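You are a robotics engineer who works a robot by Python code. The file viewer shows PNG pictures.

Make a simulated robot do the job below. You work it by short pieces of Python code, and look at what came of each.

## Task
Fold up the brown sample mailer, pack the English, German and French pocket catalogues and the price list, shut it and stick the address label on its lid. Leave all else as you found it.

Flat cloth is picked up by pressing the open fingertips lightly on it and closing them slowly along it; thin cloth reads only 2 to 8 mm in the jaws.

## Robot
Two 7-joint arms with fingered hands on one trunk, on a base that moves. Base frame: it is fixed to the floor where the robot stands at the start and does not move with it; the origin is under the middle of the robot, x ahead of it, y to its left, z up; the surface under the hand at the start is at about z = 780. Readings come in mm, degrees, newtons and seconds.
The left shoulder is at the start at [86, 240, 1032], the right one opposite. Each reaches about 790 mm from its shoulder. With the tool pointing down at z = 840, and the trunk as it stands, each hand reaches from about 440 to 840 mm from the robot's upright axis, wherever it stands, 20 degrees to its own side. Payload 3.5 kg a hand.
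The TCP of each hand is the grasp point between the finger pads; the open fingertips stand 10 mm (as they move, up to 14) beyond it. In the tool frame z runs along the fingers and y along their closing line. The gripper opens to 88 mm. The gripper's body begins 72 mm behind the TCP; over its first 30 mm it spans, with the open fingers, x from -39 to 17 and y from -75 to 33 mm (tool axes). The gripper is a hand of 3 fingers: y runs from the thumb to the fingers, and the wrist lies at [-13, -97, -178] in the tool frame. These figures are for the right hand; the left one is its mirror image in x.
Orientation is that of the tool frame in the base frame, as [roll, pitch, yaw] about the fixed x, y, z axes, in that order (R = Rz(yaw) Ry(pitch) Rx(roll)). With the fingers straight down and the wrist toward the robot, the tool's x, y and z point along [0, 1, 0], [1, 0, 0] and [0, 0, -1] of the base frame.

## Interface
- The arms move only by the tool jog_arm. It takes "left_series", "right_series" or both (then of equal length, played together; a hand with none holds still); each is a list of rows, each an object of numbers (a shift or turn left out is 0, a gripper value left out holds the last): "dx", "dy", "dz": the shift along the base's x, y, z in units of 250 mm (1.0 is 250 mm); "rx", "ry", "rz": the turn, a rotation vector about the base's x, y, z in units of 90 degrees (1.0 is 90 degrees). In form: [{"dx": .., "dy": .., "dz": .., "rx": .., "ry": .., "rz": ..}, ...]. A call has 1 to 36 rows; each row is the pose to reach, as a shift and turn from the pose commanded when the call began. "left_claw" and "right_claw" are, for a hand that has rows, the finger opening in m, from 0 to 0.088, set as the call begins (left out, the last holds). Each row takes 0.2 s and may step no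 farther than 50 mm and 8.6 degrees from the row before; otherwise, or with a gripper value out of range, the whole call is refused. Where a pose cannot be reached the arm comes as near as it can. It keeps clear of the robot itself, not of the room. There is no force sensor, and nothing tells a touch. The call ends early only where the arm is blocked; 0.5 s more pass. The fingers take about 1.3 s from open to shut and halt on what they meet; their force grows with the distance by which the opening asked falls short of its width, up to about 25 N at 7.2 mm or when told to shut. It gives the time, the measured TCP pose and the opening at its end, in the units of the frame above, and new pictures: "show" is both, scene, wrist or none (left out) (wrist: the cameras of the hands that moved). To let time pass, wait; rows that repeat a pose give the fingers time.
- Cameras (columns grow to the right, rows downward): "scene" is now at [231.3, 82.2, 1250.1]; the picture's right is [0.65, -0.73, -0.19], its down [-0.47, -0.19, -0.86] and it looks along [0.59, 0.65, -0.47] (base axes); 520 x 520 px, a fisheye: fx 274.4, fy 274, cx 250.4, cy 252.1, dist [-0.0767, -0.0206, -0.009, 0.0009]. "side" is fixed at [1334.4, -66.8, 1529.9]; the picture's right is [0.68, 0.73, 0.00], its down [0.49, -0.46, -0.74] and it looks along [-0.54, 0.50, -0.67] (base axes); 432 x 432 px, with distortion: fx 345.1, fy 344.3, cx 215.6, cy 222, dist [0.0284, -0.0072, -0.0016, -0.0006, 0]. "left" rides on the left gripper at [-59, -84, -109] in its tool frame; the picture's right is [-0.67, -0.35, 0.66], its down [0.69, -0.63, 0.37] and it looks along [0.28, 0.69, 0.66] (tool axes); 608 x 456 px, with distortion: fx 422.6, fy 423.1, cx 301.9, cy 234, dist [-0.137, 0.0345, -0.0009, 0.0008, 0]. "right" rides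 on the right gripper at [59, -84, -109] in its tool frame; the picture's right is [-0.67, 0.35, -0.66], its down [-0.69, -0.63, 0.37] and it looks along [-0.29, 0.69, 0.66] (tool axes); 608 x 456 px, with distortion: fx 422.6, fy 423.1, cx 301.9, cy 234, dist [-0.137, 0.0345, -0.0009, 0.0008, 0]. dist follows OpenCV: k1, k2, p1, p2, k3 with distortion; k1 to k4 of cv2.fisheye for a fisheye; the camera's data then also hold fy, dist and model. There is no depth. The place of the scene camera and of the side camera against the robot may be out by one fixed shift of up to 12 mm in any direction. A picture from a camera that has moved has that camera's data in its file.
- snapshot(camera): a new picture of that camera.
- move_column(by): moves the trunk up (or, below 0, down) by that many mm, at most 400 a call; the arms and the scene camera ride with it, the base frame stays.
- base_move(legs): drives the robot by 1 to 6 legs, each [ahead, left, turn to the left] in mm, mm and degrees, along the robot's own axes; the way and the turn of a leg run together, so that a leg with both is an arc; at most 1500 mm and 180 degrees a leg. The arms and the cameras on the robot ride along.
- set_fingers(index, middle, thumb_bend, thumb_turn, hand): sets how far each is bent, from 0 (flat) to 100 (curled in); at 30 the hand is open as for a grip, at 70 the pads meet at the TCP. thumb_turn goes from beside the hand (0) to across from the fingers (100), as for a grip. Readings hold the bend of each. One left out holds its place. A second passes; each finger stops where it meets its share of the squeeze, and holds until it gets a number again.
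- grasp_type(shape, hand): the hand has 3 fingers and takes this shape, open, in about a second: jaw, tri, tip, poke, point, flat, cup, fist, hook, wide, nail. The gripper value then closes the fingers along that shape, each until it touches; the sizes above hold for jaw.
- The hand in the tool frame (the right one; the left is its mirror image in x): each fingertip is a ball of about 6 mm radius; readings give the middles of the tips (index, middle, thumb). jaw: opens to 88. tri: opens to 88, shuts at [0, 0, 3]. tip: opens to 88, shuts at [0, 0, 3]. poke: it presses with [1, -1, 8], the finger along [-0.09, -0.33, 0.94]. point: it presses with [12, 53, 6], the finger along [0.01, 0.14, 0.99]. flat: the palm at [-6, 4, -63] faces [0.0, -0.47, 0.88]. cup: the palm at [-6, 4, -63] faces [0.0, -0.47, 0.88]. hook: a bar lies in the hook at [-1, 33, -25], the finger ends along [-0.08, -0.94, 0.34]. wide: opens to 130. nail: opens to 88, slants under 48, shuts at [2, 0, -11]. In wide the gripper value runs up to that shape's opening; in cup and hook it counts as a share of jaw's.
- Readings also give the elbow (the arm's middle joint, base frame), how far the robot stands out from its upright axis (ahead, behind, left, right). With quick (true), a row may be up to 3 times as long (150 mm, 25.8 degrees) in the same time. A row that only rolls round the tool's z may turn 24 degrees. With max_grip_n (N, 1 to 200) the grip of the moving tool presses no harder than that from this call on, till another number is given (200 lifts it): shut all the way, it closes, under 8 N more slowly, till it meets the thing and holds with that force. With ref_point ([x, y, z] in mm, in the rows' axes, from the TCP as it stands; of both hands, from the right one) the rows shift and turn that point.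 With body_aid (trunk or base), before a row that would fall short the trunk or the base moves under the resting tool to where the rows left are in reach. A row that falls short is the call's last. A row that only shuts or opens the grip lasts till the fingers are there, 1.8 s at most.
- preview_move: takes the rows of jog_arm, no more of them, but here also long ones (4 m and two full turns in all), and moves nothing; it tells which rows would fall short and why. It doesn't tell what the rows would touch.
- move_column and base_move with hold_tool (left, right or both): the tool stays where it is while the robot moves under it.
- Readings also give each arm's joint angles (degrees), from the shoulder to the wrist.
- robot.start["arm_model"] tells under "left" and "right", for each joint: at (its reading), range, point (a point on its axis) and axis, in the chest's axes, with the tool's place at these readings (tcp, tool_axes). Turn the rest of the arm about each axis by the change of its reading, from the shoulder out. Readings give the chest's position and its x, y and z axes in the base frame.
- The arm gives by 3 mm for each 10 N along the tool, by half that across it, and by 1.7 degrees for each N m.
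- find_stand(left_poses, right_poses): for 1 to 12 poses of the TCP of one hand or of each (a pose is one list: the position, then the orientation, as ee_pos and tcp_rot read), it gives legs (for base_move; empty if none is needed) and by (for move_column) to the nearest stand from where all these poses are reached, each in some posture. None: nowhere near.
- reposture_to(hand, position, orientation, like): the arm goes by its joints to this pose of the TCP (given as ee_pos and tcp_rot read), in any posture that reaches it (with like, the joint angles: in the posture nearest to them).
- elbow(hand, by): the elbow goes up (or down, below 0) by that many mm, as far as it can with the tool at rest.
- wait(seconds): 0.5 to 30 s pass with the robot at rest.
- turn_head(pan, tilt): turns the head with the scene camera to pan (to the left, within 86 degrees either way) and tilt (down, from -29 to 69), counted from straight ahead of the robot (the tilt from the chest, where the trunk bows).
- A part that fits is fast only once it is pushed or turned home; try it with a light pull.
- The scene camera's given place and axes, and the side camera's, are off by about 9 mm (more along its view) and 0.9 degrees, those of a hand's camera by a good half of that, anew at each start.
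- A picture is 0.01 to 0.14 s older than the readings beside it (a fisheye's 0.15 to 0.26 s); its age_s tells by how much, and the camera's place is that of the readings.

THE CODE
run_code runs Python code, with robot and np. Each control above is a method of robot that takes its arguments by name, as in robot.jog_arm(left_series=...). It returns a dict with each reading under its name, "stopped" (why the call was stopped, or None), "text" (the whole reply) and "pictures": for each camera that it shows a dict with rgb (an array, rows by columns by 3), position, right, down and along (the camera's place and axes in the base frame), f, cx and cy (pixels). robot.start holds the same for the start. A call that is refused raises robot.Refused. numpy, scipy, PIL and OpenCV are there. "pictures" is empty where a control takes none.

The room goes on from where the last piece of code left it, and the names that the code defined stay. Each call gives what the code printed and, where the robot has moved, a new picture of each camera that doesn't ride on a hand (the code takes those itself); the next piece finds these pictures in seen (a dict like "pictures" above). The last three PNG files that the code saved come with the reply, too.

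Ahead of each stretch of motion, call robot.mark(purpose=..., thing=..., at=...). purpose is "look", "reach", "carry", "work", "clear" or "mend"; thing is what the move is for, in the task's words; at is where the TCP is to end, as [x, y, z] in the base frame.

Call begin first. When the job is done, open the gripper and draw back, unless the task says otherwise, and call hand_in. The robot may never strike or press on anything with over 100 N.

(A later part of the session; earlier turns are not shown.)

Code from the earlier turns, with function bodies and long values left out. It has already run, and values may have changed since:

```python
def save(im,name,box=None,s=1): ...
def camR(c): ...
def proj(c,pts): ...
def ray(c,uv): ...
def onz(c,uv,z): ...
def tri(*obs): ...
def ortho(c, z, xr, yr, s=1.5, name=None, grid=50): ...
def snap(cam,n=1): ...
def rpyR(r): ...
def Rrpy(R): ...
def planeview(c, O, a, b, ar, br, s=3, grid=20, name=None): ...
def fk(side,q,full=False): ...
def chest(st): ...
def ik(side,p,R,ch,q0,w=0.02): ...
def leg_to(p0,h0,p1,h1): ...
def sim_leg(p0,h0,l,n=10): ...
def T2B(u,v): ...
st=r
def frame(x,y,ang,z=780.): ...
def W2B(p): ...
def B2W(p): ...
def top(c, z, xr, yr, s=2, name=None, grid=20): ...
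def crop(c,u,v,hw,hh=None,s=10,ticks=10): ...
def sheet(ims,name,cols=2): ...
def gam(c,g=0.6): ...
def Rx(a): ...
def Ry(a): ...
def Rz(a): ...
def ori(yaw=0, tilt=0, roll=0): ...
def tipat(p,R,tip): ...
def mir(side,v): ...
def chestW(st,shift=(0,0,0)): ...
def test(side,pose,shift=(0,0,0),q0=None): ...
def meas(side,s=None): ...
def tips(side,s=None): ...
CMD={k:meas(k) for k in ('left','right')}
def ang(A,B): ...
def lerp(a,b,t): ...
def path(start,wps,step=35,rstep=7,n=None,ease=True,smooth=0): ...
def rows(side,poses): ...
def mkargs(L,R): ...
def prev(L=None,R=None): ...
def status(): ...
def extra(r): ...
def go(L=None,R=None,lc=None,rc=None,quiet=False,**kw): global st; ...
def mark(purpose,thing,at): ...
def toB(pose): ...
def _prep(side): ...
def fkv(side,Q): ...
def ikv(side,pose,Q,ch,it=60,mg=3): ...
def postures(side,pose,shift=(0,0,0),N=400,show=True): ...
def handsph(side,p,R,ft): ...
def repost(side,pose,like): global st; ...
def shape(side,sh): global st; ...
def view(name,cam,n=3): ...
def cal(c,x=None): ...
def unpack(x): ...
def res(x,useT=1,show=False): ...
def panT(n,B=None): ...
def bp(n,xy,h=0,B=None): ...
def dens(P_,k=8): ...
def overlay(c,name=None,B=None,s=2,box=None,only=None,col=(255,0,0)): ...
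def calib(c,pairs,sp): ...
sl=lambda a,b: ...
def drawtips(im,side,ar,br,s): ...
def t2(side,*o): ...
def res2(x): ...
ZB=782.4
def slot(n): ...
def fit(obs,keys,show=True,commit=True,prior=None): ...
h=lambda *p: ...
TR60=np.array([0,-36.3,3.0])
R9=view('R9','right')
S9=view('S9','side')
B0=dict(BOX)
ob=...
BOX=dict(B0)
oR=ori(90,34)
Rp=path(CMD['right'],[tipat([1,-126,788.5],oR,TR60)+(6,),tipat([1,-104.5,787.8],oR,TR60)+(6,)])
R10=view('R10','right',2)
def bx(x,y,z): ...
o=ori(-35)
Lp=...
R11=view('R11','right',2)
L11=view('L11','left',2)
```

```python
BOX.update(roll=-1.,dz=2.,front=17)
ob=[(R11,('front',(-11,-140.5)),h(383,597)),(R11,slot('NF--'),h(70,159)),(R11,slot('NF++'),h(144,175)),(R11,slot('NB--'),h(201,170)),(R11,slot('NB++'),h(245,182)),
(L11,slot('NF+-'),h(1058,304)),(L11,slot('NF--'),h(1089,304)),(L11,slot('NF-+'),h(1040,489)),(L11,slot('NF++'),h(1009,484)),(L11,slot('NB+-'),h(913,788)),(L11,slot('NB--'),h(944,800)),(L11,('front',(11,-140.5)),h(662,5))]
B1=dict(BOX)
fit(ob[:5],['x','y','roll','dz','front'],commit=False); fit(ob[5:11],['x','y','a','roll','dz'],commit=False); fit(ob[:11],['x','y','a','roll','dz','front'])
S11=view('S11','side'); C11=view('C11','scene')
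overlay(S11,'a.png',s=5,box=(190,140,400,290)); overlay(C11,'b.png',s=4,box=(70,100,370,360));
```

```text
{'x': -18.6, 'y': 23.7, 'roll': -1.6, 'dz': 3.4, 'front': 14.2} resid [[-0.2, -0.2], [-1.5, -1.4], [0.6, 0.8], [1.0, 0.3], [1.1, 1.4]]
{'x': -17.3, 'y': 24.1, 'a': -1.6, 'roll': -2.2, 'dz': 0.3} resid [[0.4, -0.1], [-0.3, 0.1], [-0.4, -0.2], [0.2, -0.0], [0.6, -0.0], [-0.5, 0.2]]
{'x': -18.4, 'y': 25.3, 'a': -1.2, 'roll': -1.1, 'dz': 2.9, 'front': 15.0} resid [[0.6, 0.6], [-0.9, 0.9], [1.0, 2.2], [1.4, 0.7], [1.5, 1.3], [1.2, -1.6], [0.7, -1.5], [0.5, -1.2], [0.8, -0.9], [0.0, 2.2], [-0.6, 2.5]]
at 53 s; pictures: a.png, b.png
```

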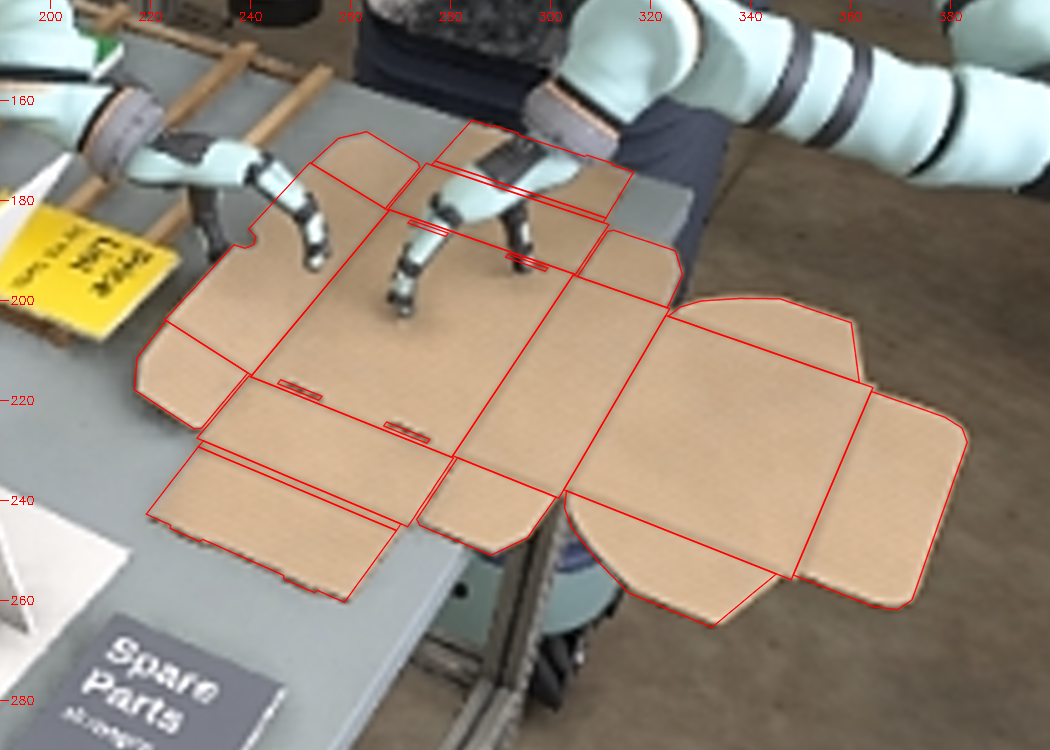

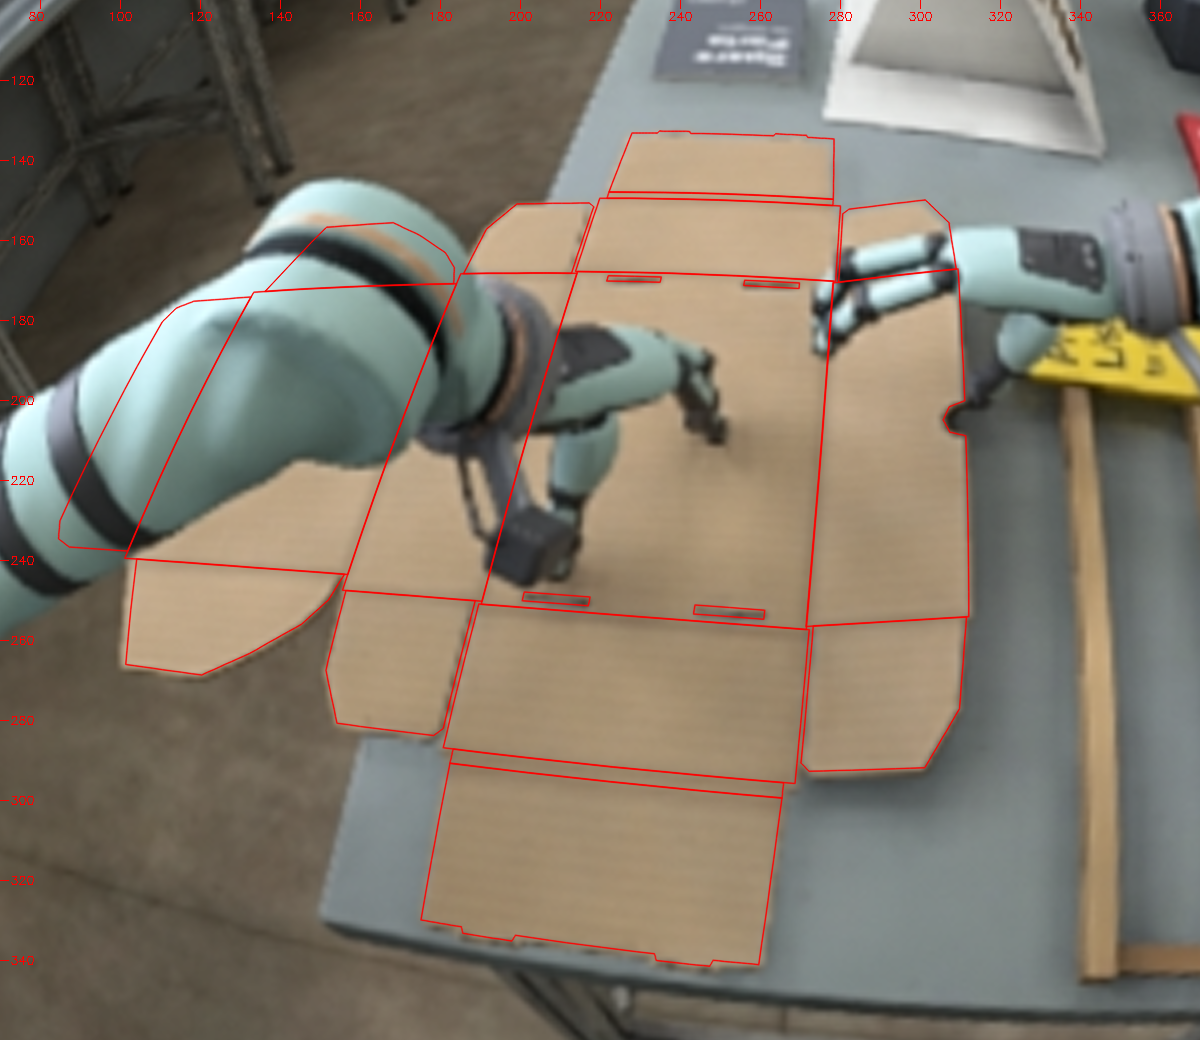

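```python
BOX.update(x=-18.4,y=24.2,a=-1.4,roll=0,dz=0)
def frontarc(phi,r,xb=21,dz=2.5,off=7.5):
    f=np.radians(phi); return bx(xb,-71.3-r*np.cos(f)-off*np.sin(f),-1+dz+r*np.sin(f)-off*np.cos(f))
wp=[tipat(frontarc(ph,r),ori(90,t),TR60) for ph,r,t in ((22,57.5,34),(32,57,33),(42,57,32),(52,57,31),(62,57,30))]
Rp=path(CMD['right'],wp,step=8)
mark('work','front wall of the mailer',Rp[-1][0])
go(path(CMD['left'],[(CMD['left'][0]+[0,0,-1.5],CMD['left'][1])],n=2),Rp)
R12=view('R12','right',2); L12=view('L12','left',2)
BOX['front']=62
overlay(R12,'a.png'); overlay(L12,'b.png');
```

```text
>> left joints allow a turn about the tool's z of: [140.0, -70.0]
  >> right joints allow a turn about the tool's z of: [30.0, -80.0]
left tcp [-67.2  36.1 792.2] off [ 0.3 -1.2  6.8] ang 1.1 w 81.6 q [ 62.  50. -44. 117.  73. -87.  59.] elbow [-273.  356.  907.]
    tips [[-30.4, 3.8, 790.2], [-20.7, 15.0, 789.4], [-108.5, 64.7, 790.3]] tool [[-5.4, 48.6, 2.9], [9.3, 50.1, 3.8], [-0.3, -50.3, 0.9]] [31.0, 30.0, 34.0, 97.0]
right tcp [ -0.4 -50.5 850.2] off [-0.4  0.5 -1.3] ang 0.4 w 60.9 q [ 75.  42. -47.  77. 139. -63. -45.] elbow [-215. -404.  938.]
    tips [[-4.6, -17.0, 865.0], [8.6, -17.7, 865.4], [0.1, -82.2, 829.8]] tool [[4.1, 36.4, 4.1], [-9.1, 36.0, 3.4], [-0.4, -37.7, 1.6]] [43.0, 42.0, 42.0, 99.0]
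at 56 s; pictures: scene, side, a.png, b.png
```

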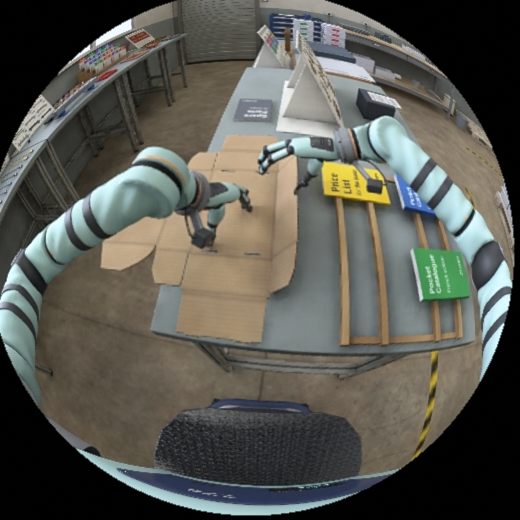

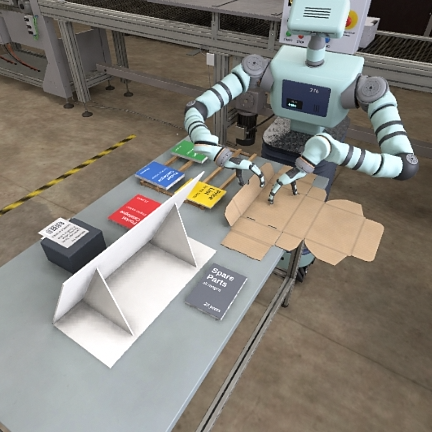

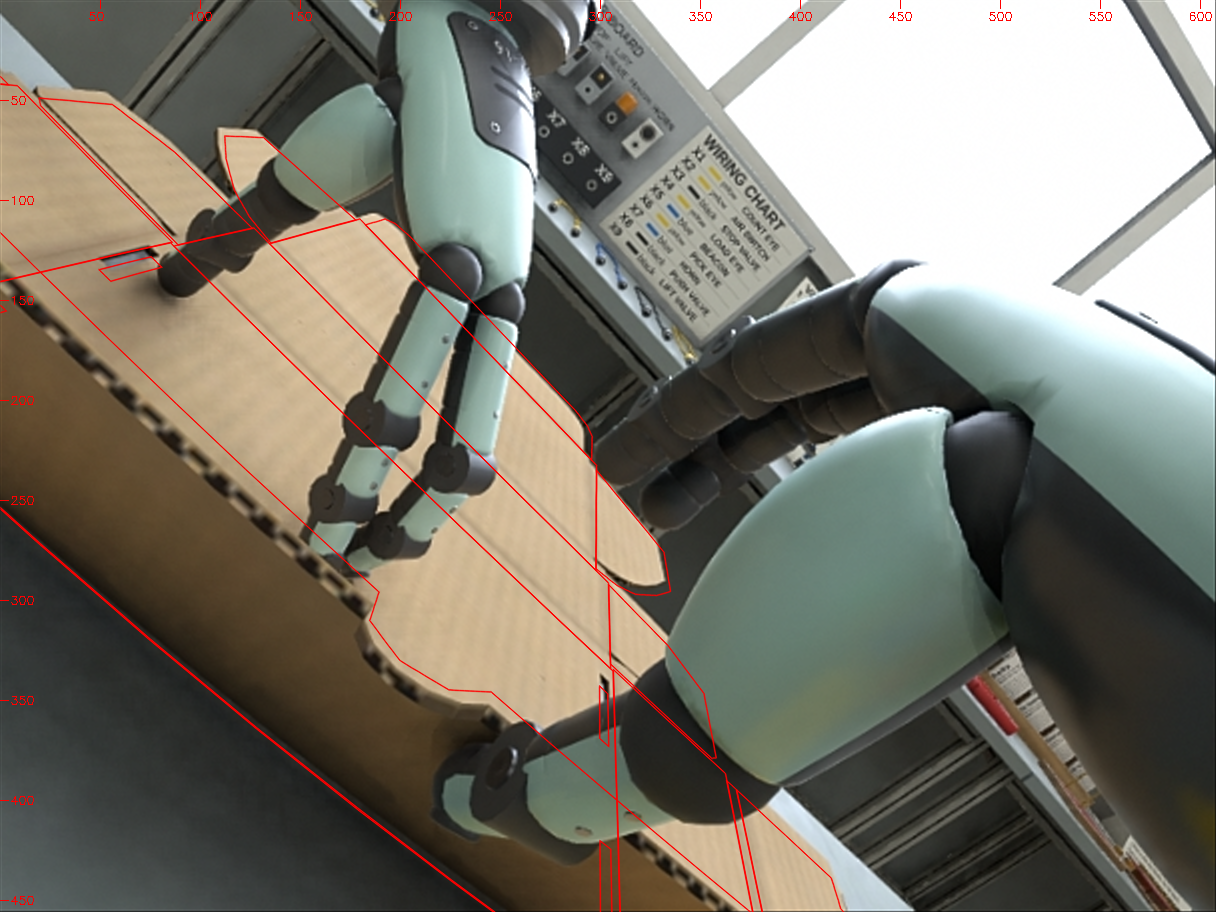

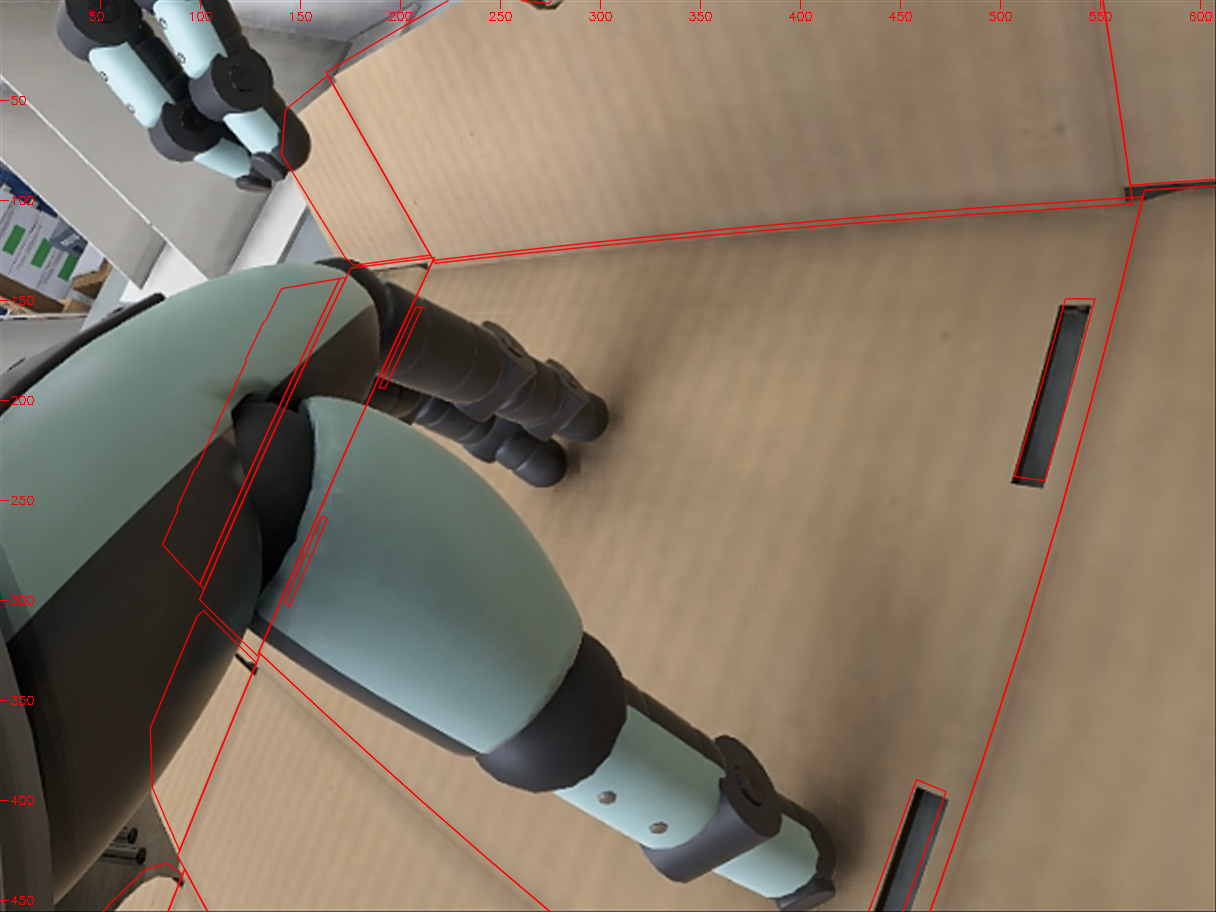

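```python
def armsph(side,pose,q0=None):
    ch=chestW(st); Q,err,Ps=ikv(side,pose,[st[side+'_joint angles'] if q0 is None else q0],ch,it=15)
    e,w=Ps[0,3],Ps[0,5]
    return np.array([e+(w-e)*t for t in np.linspace(0,0.85,7)]),np.array([58,54,50,46,44,44,46.]),Q[0],err[0]
def clear_hands(Lp,Rp,ftL=None,ftR=None):
    n=max(len(Lp),len(Rp)); o=[]
    for i in range(n):
        a=Lp[min(i,len(Lp)-1)]; b=Rp[min(i,len(Rp)-1)]
        c1,r1=handsph('left',*a[:2],st['left_fingertips'] if ftL is None else ftL); c2,r2=handsph('right',*b[:2],st['right_fingertips'] if ftR is None else ftR)
        o.append((np.linalg.norm(c1[:,None]-c2[None],axis=2)-r1[:,None]-r2[None]).min())
    return np.array(o).round()
wp=[tipat(frontarc(ph,r,dz=0.5),ori(90,t),TR60) for ph,r,t in ((72,58,28),(84,58,26),(96,58,23),(107,58,20),(117,58,18))]
Rp=path(CMD['right'],wp,step=9)
wp=[tipat(frontarc(ph,r,dz=0.5),ori(90,t),TR60) for ph,r,t in ((100,58,18),(82,56,18),(62,53,18))]
Rp2=path(Rp[-1],wp,step=16)
print(clear_hands([meas('left')],Rp+Rp2))
mark('work','front wall of the mailer',Rp[-1][0])
go(R=Rp)
L13=view('L13','left',1); R13=view('R13','right',1)
mark('clear','front wall of the mailer',Rp2[-1][0])
go(R=Rp2)
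R14=view('R14','right',2); L14=view('L14','left',2)
BOX['front']=116; overlay(R13,'c.png',s=1.5)
BOX['front']=90
overlay(R14,'a.png'); overlay(L14,'b.png');
```

```text
[39. 36. 34. 29. 26. 23. 22. 22. 22. 23. 28. 26. 27.]
  >> right joints allow a turn about the tool's z of: [30.0, -50.0]
left tcp [-68.5  36.3 790.4] off [-1. -1.  5.] ang 1.3 w 81.6 q [ 62.  49. -44. 117.  73. -87.  60.] elbow [-273.  352.  908.]
    tips [[-31.5, 4.2, 788.5], [-21.9, 15.5, 787.7], [-110.0, 64.6, 788.4]] tool [[-5.4, 48.6, 2.9], [9.3, 50.1, 3.8], [-0.3, -50.3, 0.9]] [31.0, 30.0, 34.0, 97.0]
right tcp [  1.3   5.3 851.1] off [-0.  -0.4  0. ] ang 0.1 w 59.7 q [ 87.  35. -57.  72. 129. -63. -32.] elbow [-187. -351.  976.]
    tips [[-4.0, 40.9, 859.0], [10.4, 40.5, 859.0], [-0.1, -27.6, 837.5]] tool [[5.3, 36.3, 3.5], [-9.1, 36.0, 3.4], [1.4, -35.5, 2.8]] [43.0, 42.0, 43.0, 99.0]
  >> right joints allow a turn about the tool's z of: [30.0, -60.0]
left tcp [-68.4  36.5 790.1] off [-0.9 -0.8  4.7] ang 1.2 w 81.6 q [ 62.  49. -44. 118.  73. -87.  60.] elbow [-273.  352.  908.]
    tips [[-31.4, 4.5, 788.1], [-22.0, 15.4, 788.0], [-110.0, 64.7, 788.2]] tool [[-5.4, 48.6, 2.9], [8.9, 50.1, 3.1], [-0.3, -50.3, 0.9]] [31.0, 30.0, 34.0, 97.0]
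right tcp [  0.9 -45.5 839.4] off [0.9 0.  0.2] ang 0.2 w 60.2 q [ 82.  42. -56.  76. 132. -64. -36.] elbow [-196. -389.  968.]
    tips [[-4.2, -9.9, 847.3], [10.2, -10.2, 847.4], [0.8, -78.8, 825.8]] tool [[5.3, 36.3, 3.5], [-9.1, 36.0, 3.4], [0.1, -35.9, 2.6]] [43.0, 42.0, 43.0, 99.0]
at 61 s; pictures: scene, side, c.png, a.png, b.png
```

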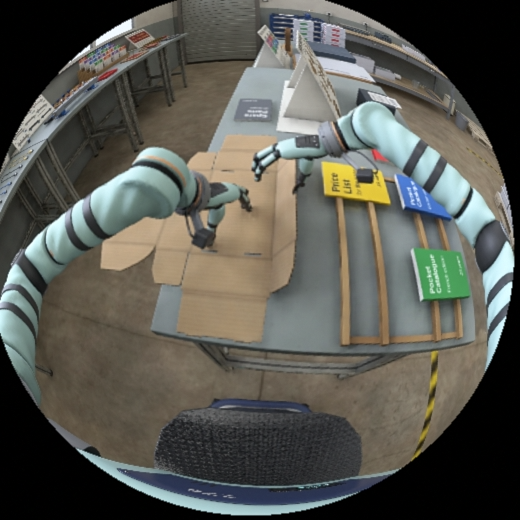

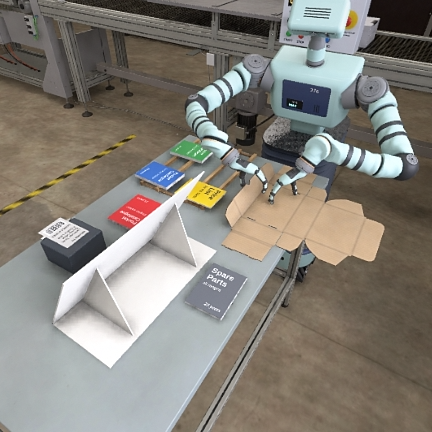

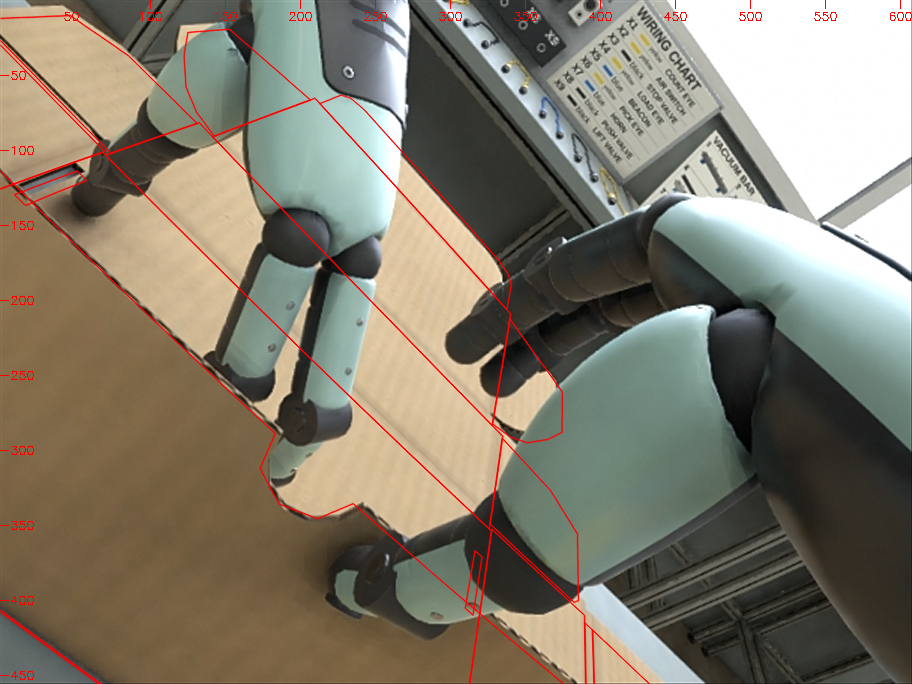

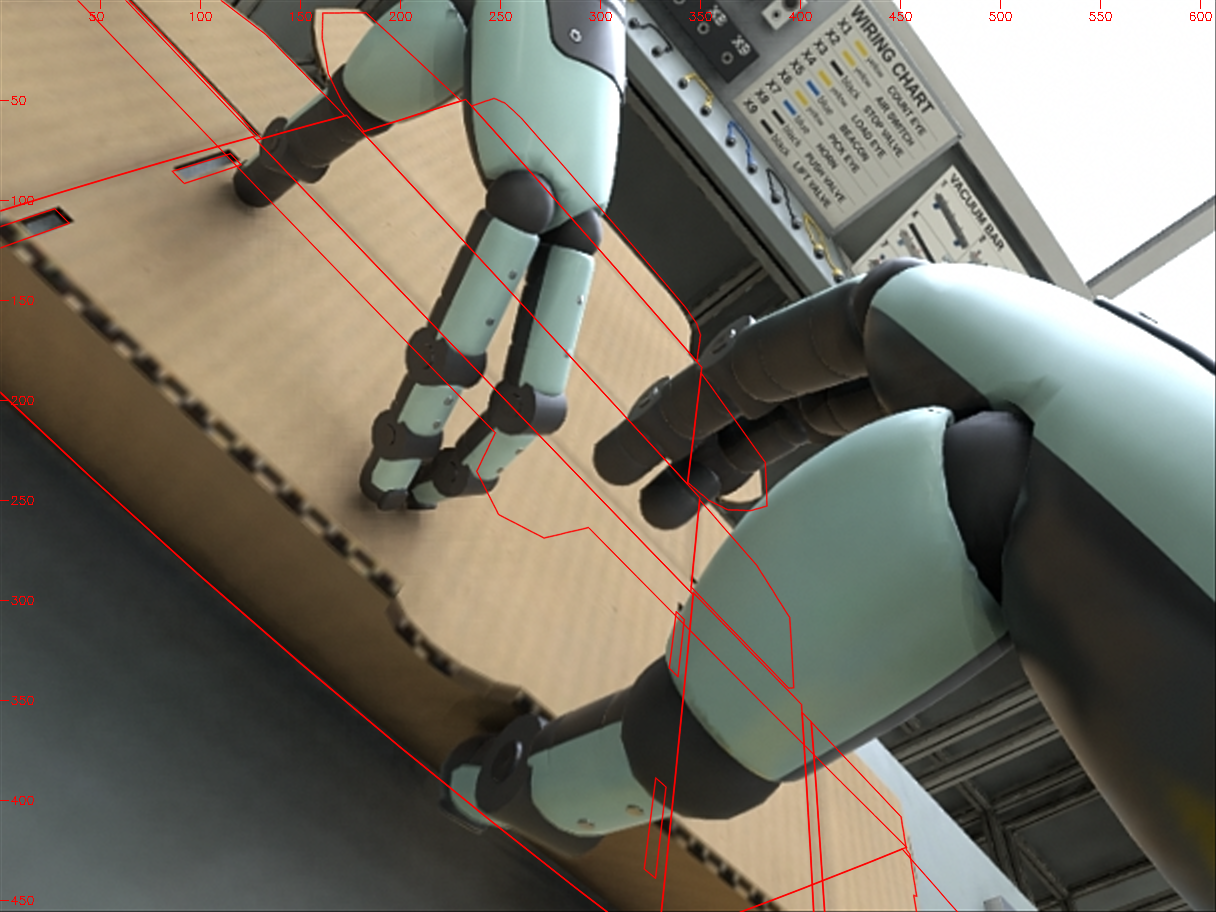

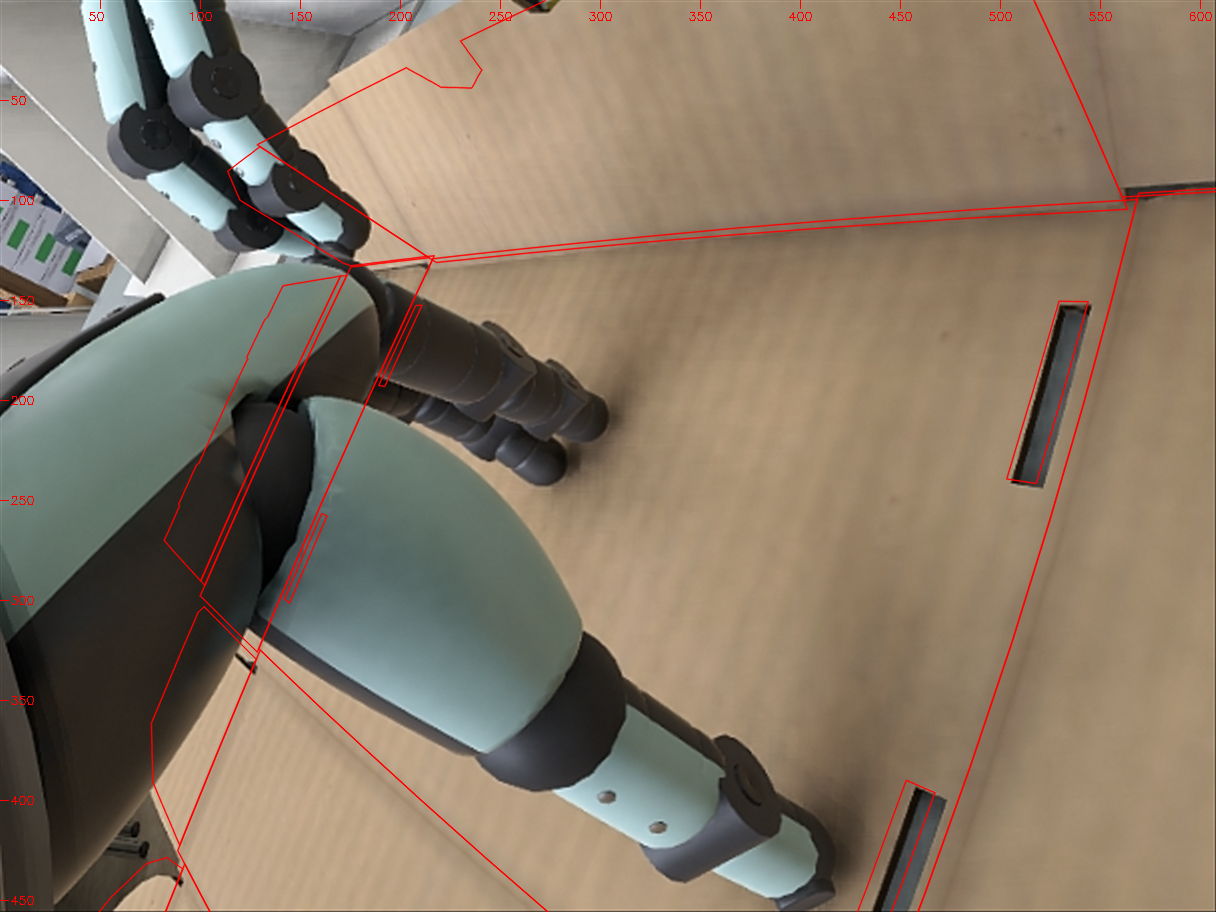

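```python
BOX['front']=63
ob=[(R14,('front',(-11,-140.5)),h(400,588)),(R14,('front',(11,-140.5)),h(527,690)),(L14,('front',(108.2,-140.5)),h(329,80))]
fit(ob[:2],['front'],commit=False); fit(ob[2:],['front'],commit=False); fit(ob,['front'])
T=panT('front'); t=tips('right')[2]; print('thumb in wall frame',T[:3,:3].T@(t-T[:3,3]))
sheet([crop(gam(R14),250,375,45,s=6),crop(gam(R12),250,375,45,s=6)],'a.png')
C14=view('C14','scene',2); overlay(C14,'b.png',s=6,box=(210,130,340,300));
print(st['t'])
```

```text
{'front': 62.1} resid [[-4.5, -6.1], [-8.9, -3.5]]
{'front': 62.6} resid [[-2.4, -4.1]]
{'front': 62.1} resid [[-4.4, -6.2], [-8.8, -3.6], [-1.7, -4.5]]
thumb in wall frame [  21.7 -125.1   -7.8]
60.3
at 63 s; pictures: a.png, b.png
```

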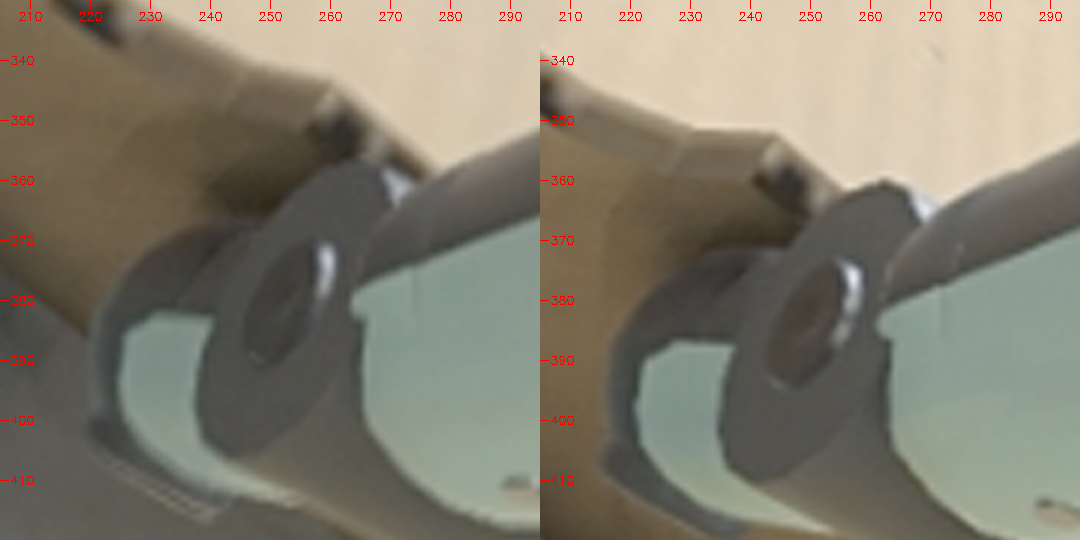

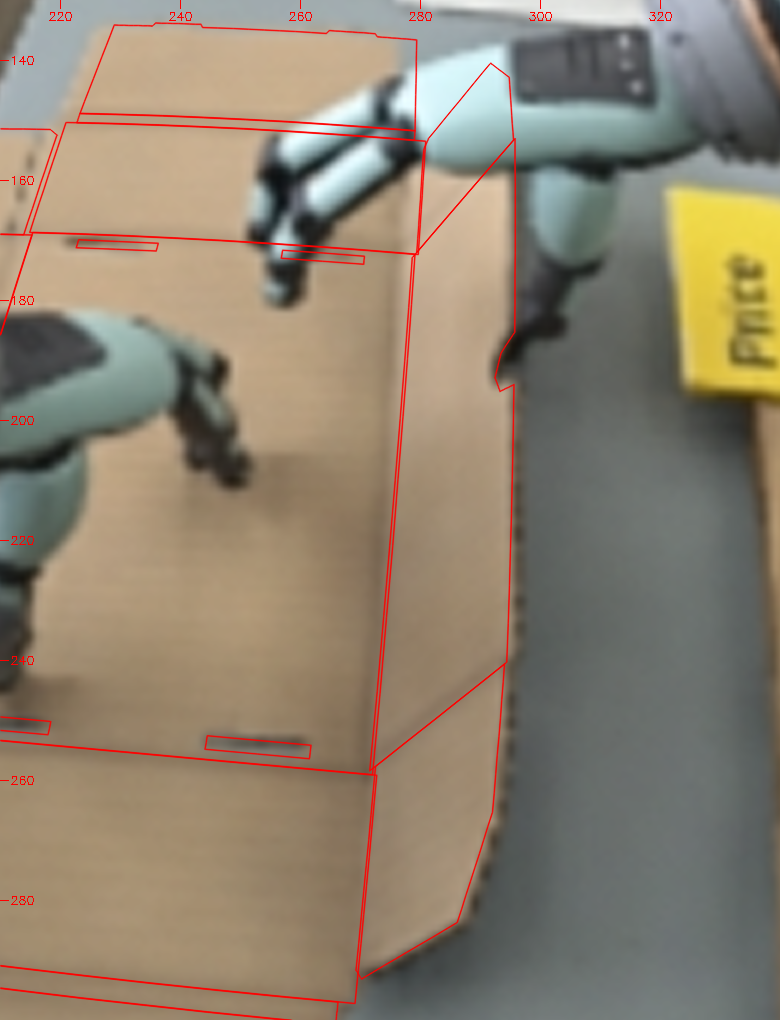

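```python
BOX.update(x=-17.2,y=25.6,a=-1.0)
Rp=path(CMD['right'],[tipat(frontarc(42,55,30,0),ori(90,24),TR60),tipat(frontarc(32,56,62,0),ori(90,28),TR60)],step=14)
mark('reach','front wall of the mailer',Rp[-1][0])
go(R=Rp,quiet=True)
o=ori(0)
Lp=path(CMD['left'],[(CMD['left'][0]+[0,0,13],CMD['left'][1],12),(bx(-38,30,15),o,25),(bx(-38,30,3.8),o,7)])
mark('reach','base of the mailer',Lp[-1][0])
go(L=Lp)
R15=view('R15','right',2); L15=view('L15','left',2); C15=view('C15','scene',2)
BOX['front']=50
overlay(R15,'a.png'); overlay(L15,'b.png');overlay(C15,'c.png',s=6,box=(210,130,340,300));
```

```text
>> right joints allow a turn about the tool's z of: [40.0, -30.0]
  >> left joints allow a turn about the tool's z of: [170.0, -40.0]
left tcp [-56.1  55.6 792.1] off [-1.4 -0.6  5.9] ang 0.8 w 86.1 q [  66.   46.  -50.  118.   70. -113.  107.] elbow [-254.  333.  913.]
    tips [[-7.4, 50.3, 789.9], [-5.5, 65.2, 789.5], [-107.7, 54.9, 791.0]] tool [[-5.4, 48.6, 2.9], [9.5, 50.6, 3.3], [-0.6, -51.6, 0.4]] [31.0, 30.0, 30.0, 97.0]
right tcp [ 41.1 -69.1 824.1] off [-1.6 -1.5 -0.3] ang 0.2 w 60.6 q [ 78.  36. -47.  60. 143. -72. -52.] elbow [-201. -376.  942.]
    tips [[35.7, -35.4, 837.9], [50.1, -35.7, 837.9], [41.0, -99.7, 805.1]] tool [[5.3, 36.3, 3.5], [-9.1, 36.0, 3.4], [0.1, -35.9, 2.6]] [43.0, 42.0, 43.0, 99.0]
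at 67 s; pictures: scene, side, a.png, b.png, c.png
```

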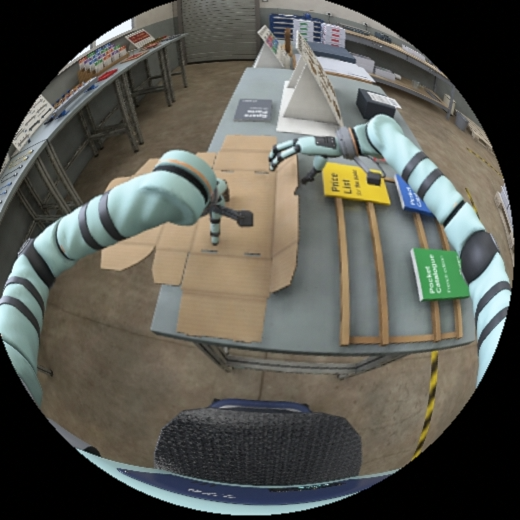

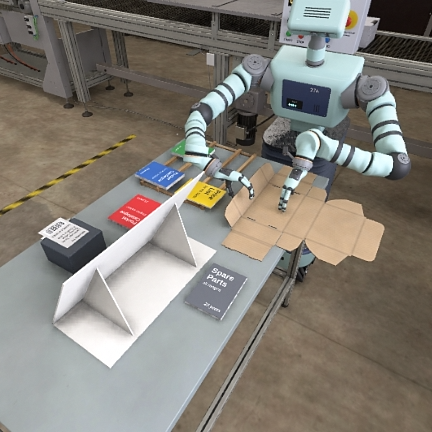

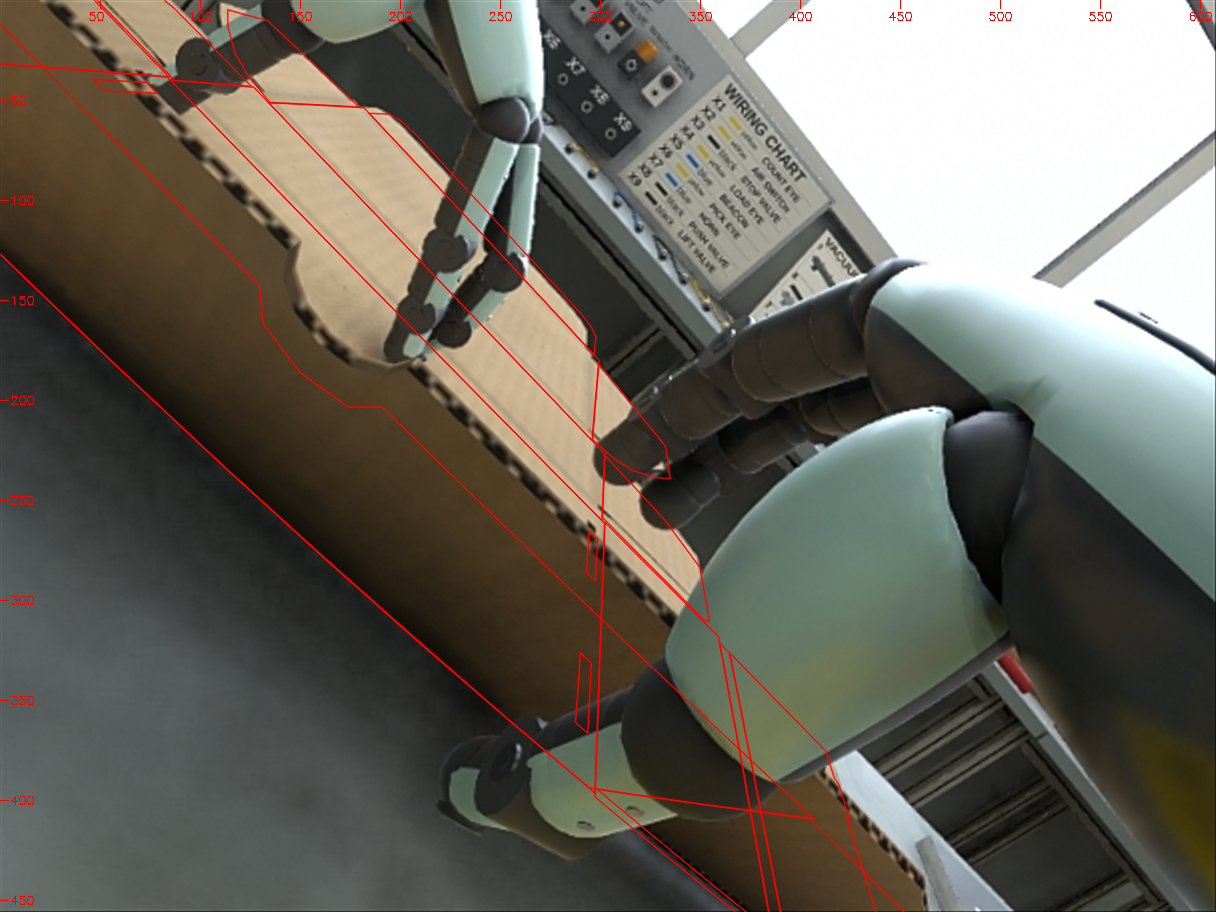

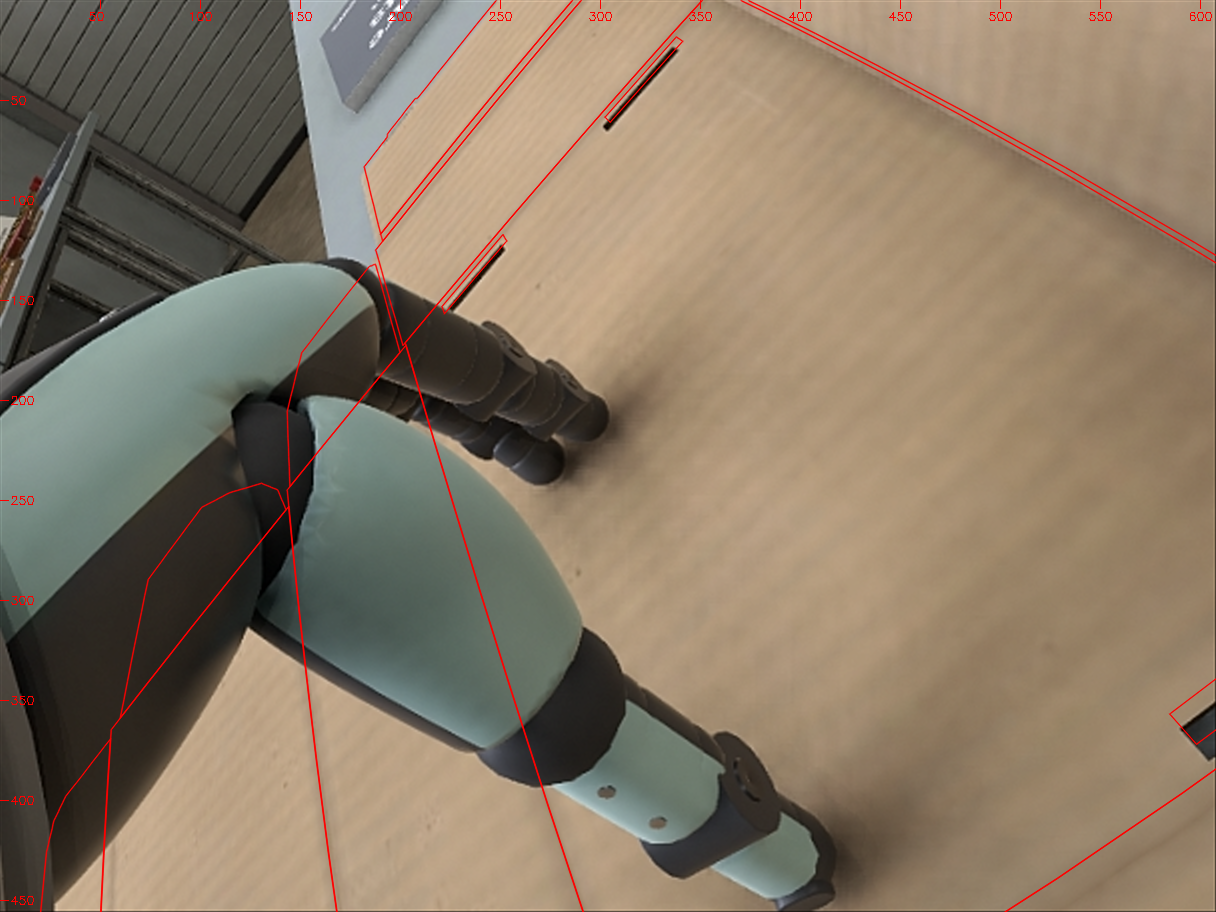

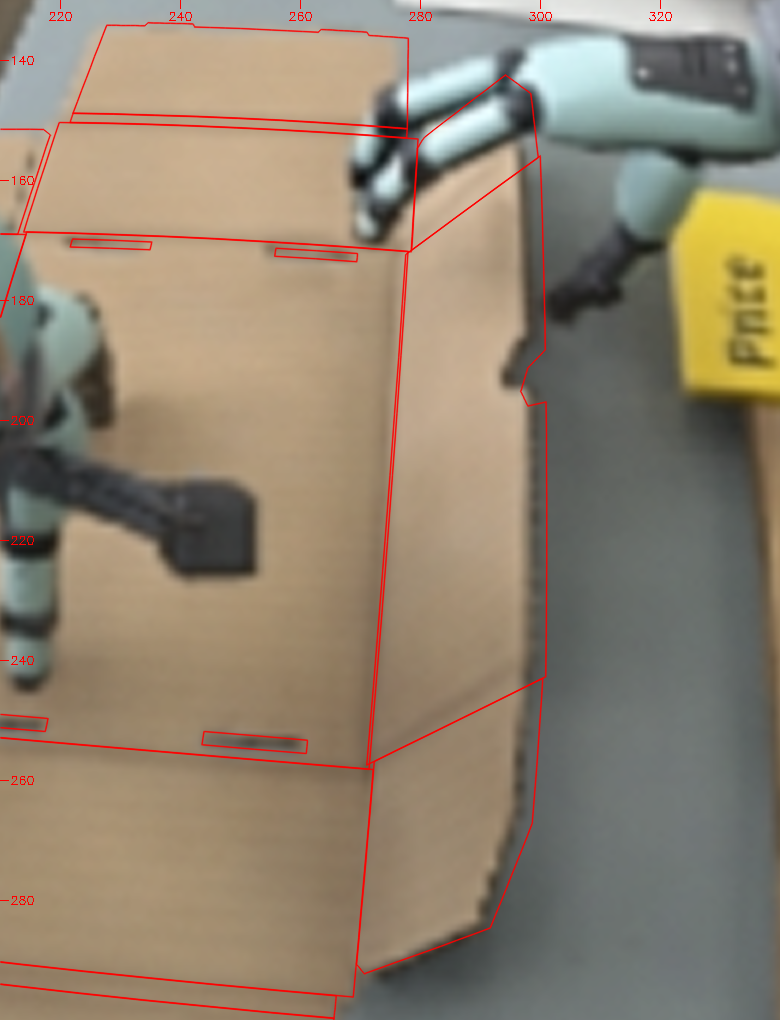

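```python
fit([(R15,('front',(-11,-140.5)),h(300,242)),(R15,('front',(11,-140.5)),h(423,359))],['front'])
fa=lambda ph,r,t:tipat(frontarc(ph,r,62,0),ori(90,t),TR60)
Rp=path(CMD['right'],[fa(ph,56,np.interp(ph,[50,175],[27,10])) for ph in (50,65,80,95,110,125,140,155,166)]+[fa(177,56,10)+(5,)],step=14)
Rp2=path(Rp[-1],[fa(ph,56,np.interp(ph,[60,175],[15,10])) for ph in (160,140,120,100,80,64)],step=22)
print(clear_hands([meas('left')],Rp+Rp2))
mark('work','front wall of the mailer',Rp[-1][0])
go(R=Rp)
R16=view('R16','right',1)
mark('clear','front wall of the mailer',Rp2[-1][0])
go(R=Rp2)
R17=view('R17','right',2); C17=view('C17','scene',2)
BOX['front']=177; overlay(R16,'c.png',s=1.5)
BOX['front']=85
overlay(R17,'a.png'); overlay(C17,'b.png',s=6,box=(210,130,340,300));
```

```text
{'front': 58.0} resid [[3.8, 2.4], [-0.1, 2.2]]
[82. 77. 71. 64. 57. 51. 46. 43. 42. 43. 39. 39. 38. 37. 39. 42. 41. 45. 52. 61. 66.]
  >> right joints allow a turn about the tool's z of: [40.0, 0.0]
left tcp [-58.6  53.9 791.9] off [-3.9 -2.4  5.7] ang 0.8 w 86.0 q [  66.   46.  -50.  117.   69. -112.  106.] elbow [-255.  330.  909.]
    tips [[-9.9, 48.7, 789.6], [-8.0, 63.7, 789.2], [-110.2, 53.0, 790.9]] tool [[-5.4, 48.6, 2.9], [9.5, 50.6, 3.3], [-0.6, -51.6, 0.4]] [31.0, 29.0, 29.0, 97.0]
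right tcp [ 44.7  36.3 821.9] off [ 0.2 -7.7 20.8] ang 2.9 w 62.8 q [ 96.  16. -59.  38. 129. -74. -38.] elbow [-179. -244.  995.]
    tips [[39.6, 72.8, 822.9], [54.0, 72.4, 823.1], [46.1, -5.3, 814.6]] tool [[5.3, 36.3, 3.5], [-9.1, 36.0, 3.4], [-1.7, -42.2, 2.0]] [43.0, 42.0, 40.0, 99.0]
  >> right joints allow a turn about the tool's z of: [40.0, -20.0]
left tcp [-56.4  55.  791.1] off [-1.7 -1.3  4.9] ang 1.0 w 85.8 q [  66.   46.  -50.  118.   70. -113.  107.] elbow [-254.  332.  909.]
    tips [[-7.7, 49.7, 789.0], [-7.8, 63.7, 788.8], [-108.0, 54.3, 789.8]] tool [[-5.4, 48.6, 2.9], [8.6, 48.6, 3.1], [-0.6, -51.6, 0.4]] [31.0, 31.0, 29.0, 97.0]
right tcp [ 43.7 -42.5 838.6] off [ 0.7  1.2 -2. ] ang 0.3 w 58.7 q [ 87.  34. -55.  59. 135. -73. -39.] elbow [-188. -347.  980.]
    tips [[38.3, -6.5, 844.4], [52.7, -6.8, 844.5], [43.8, -77.9, 827.9]] tool [[5.3, 36.3, 3.5], [-9.1, 36.0, 3.4], [0.0, -36.9, 1.4]] [43.0, 42.0, 44.0, 99.0]
at 72 s; pictures: scene, side, c.png, a.png, b.png
```

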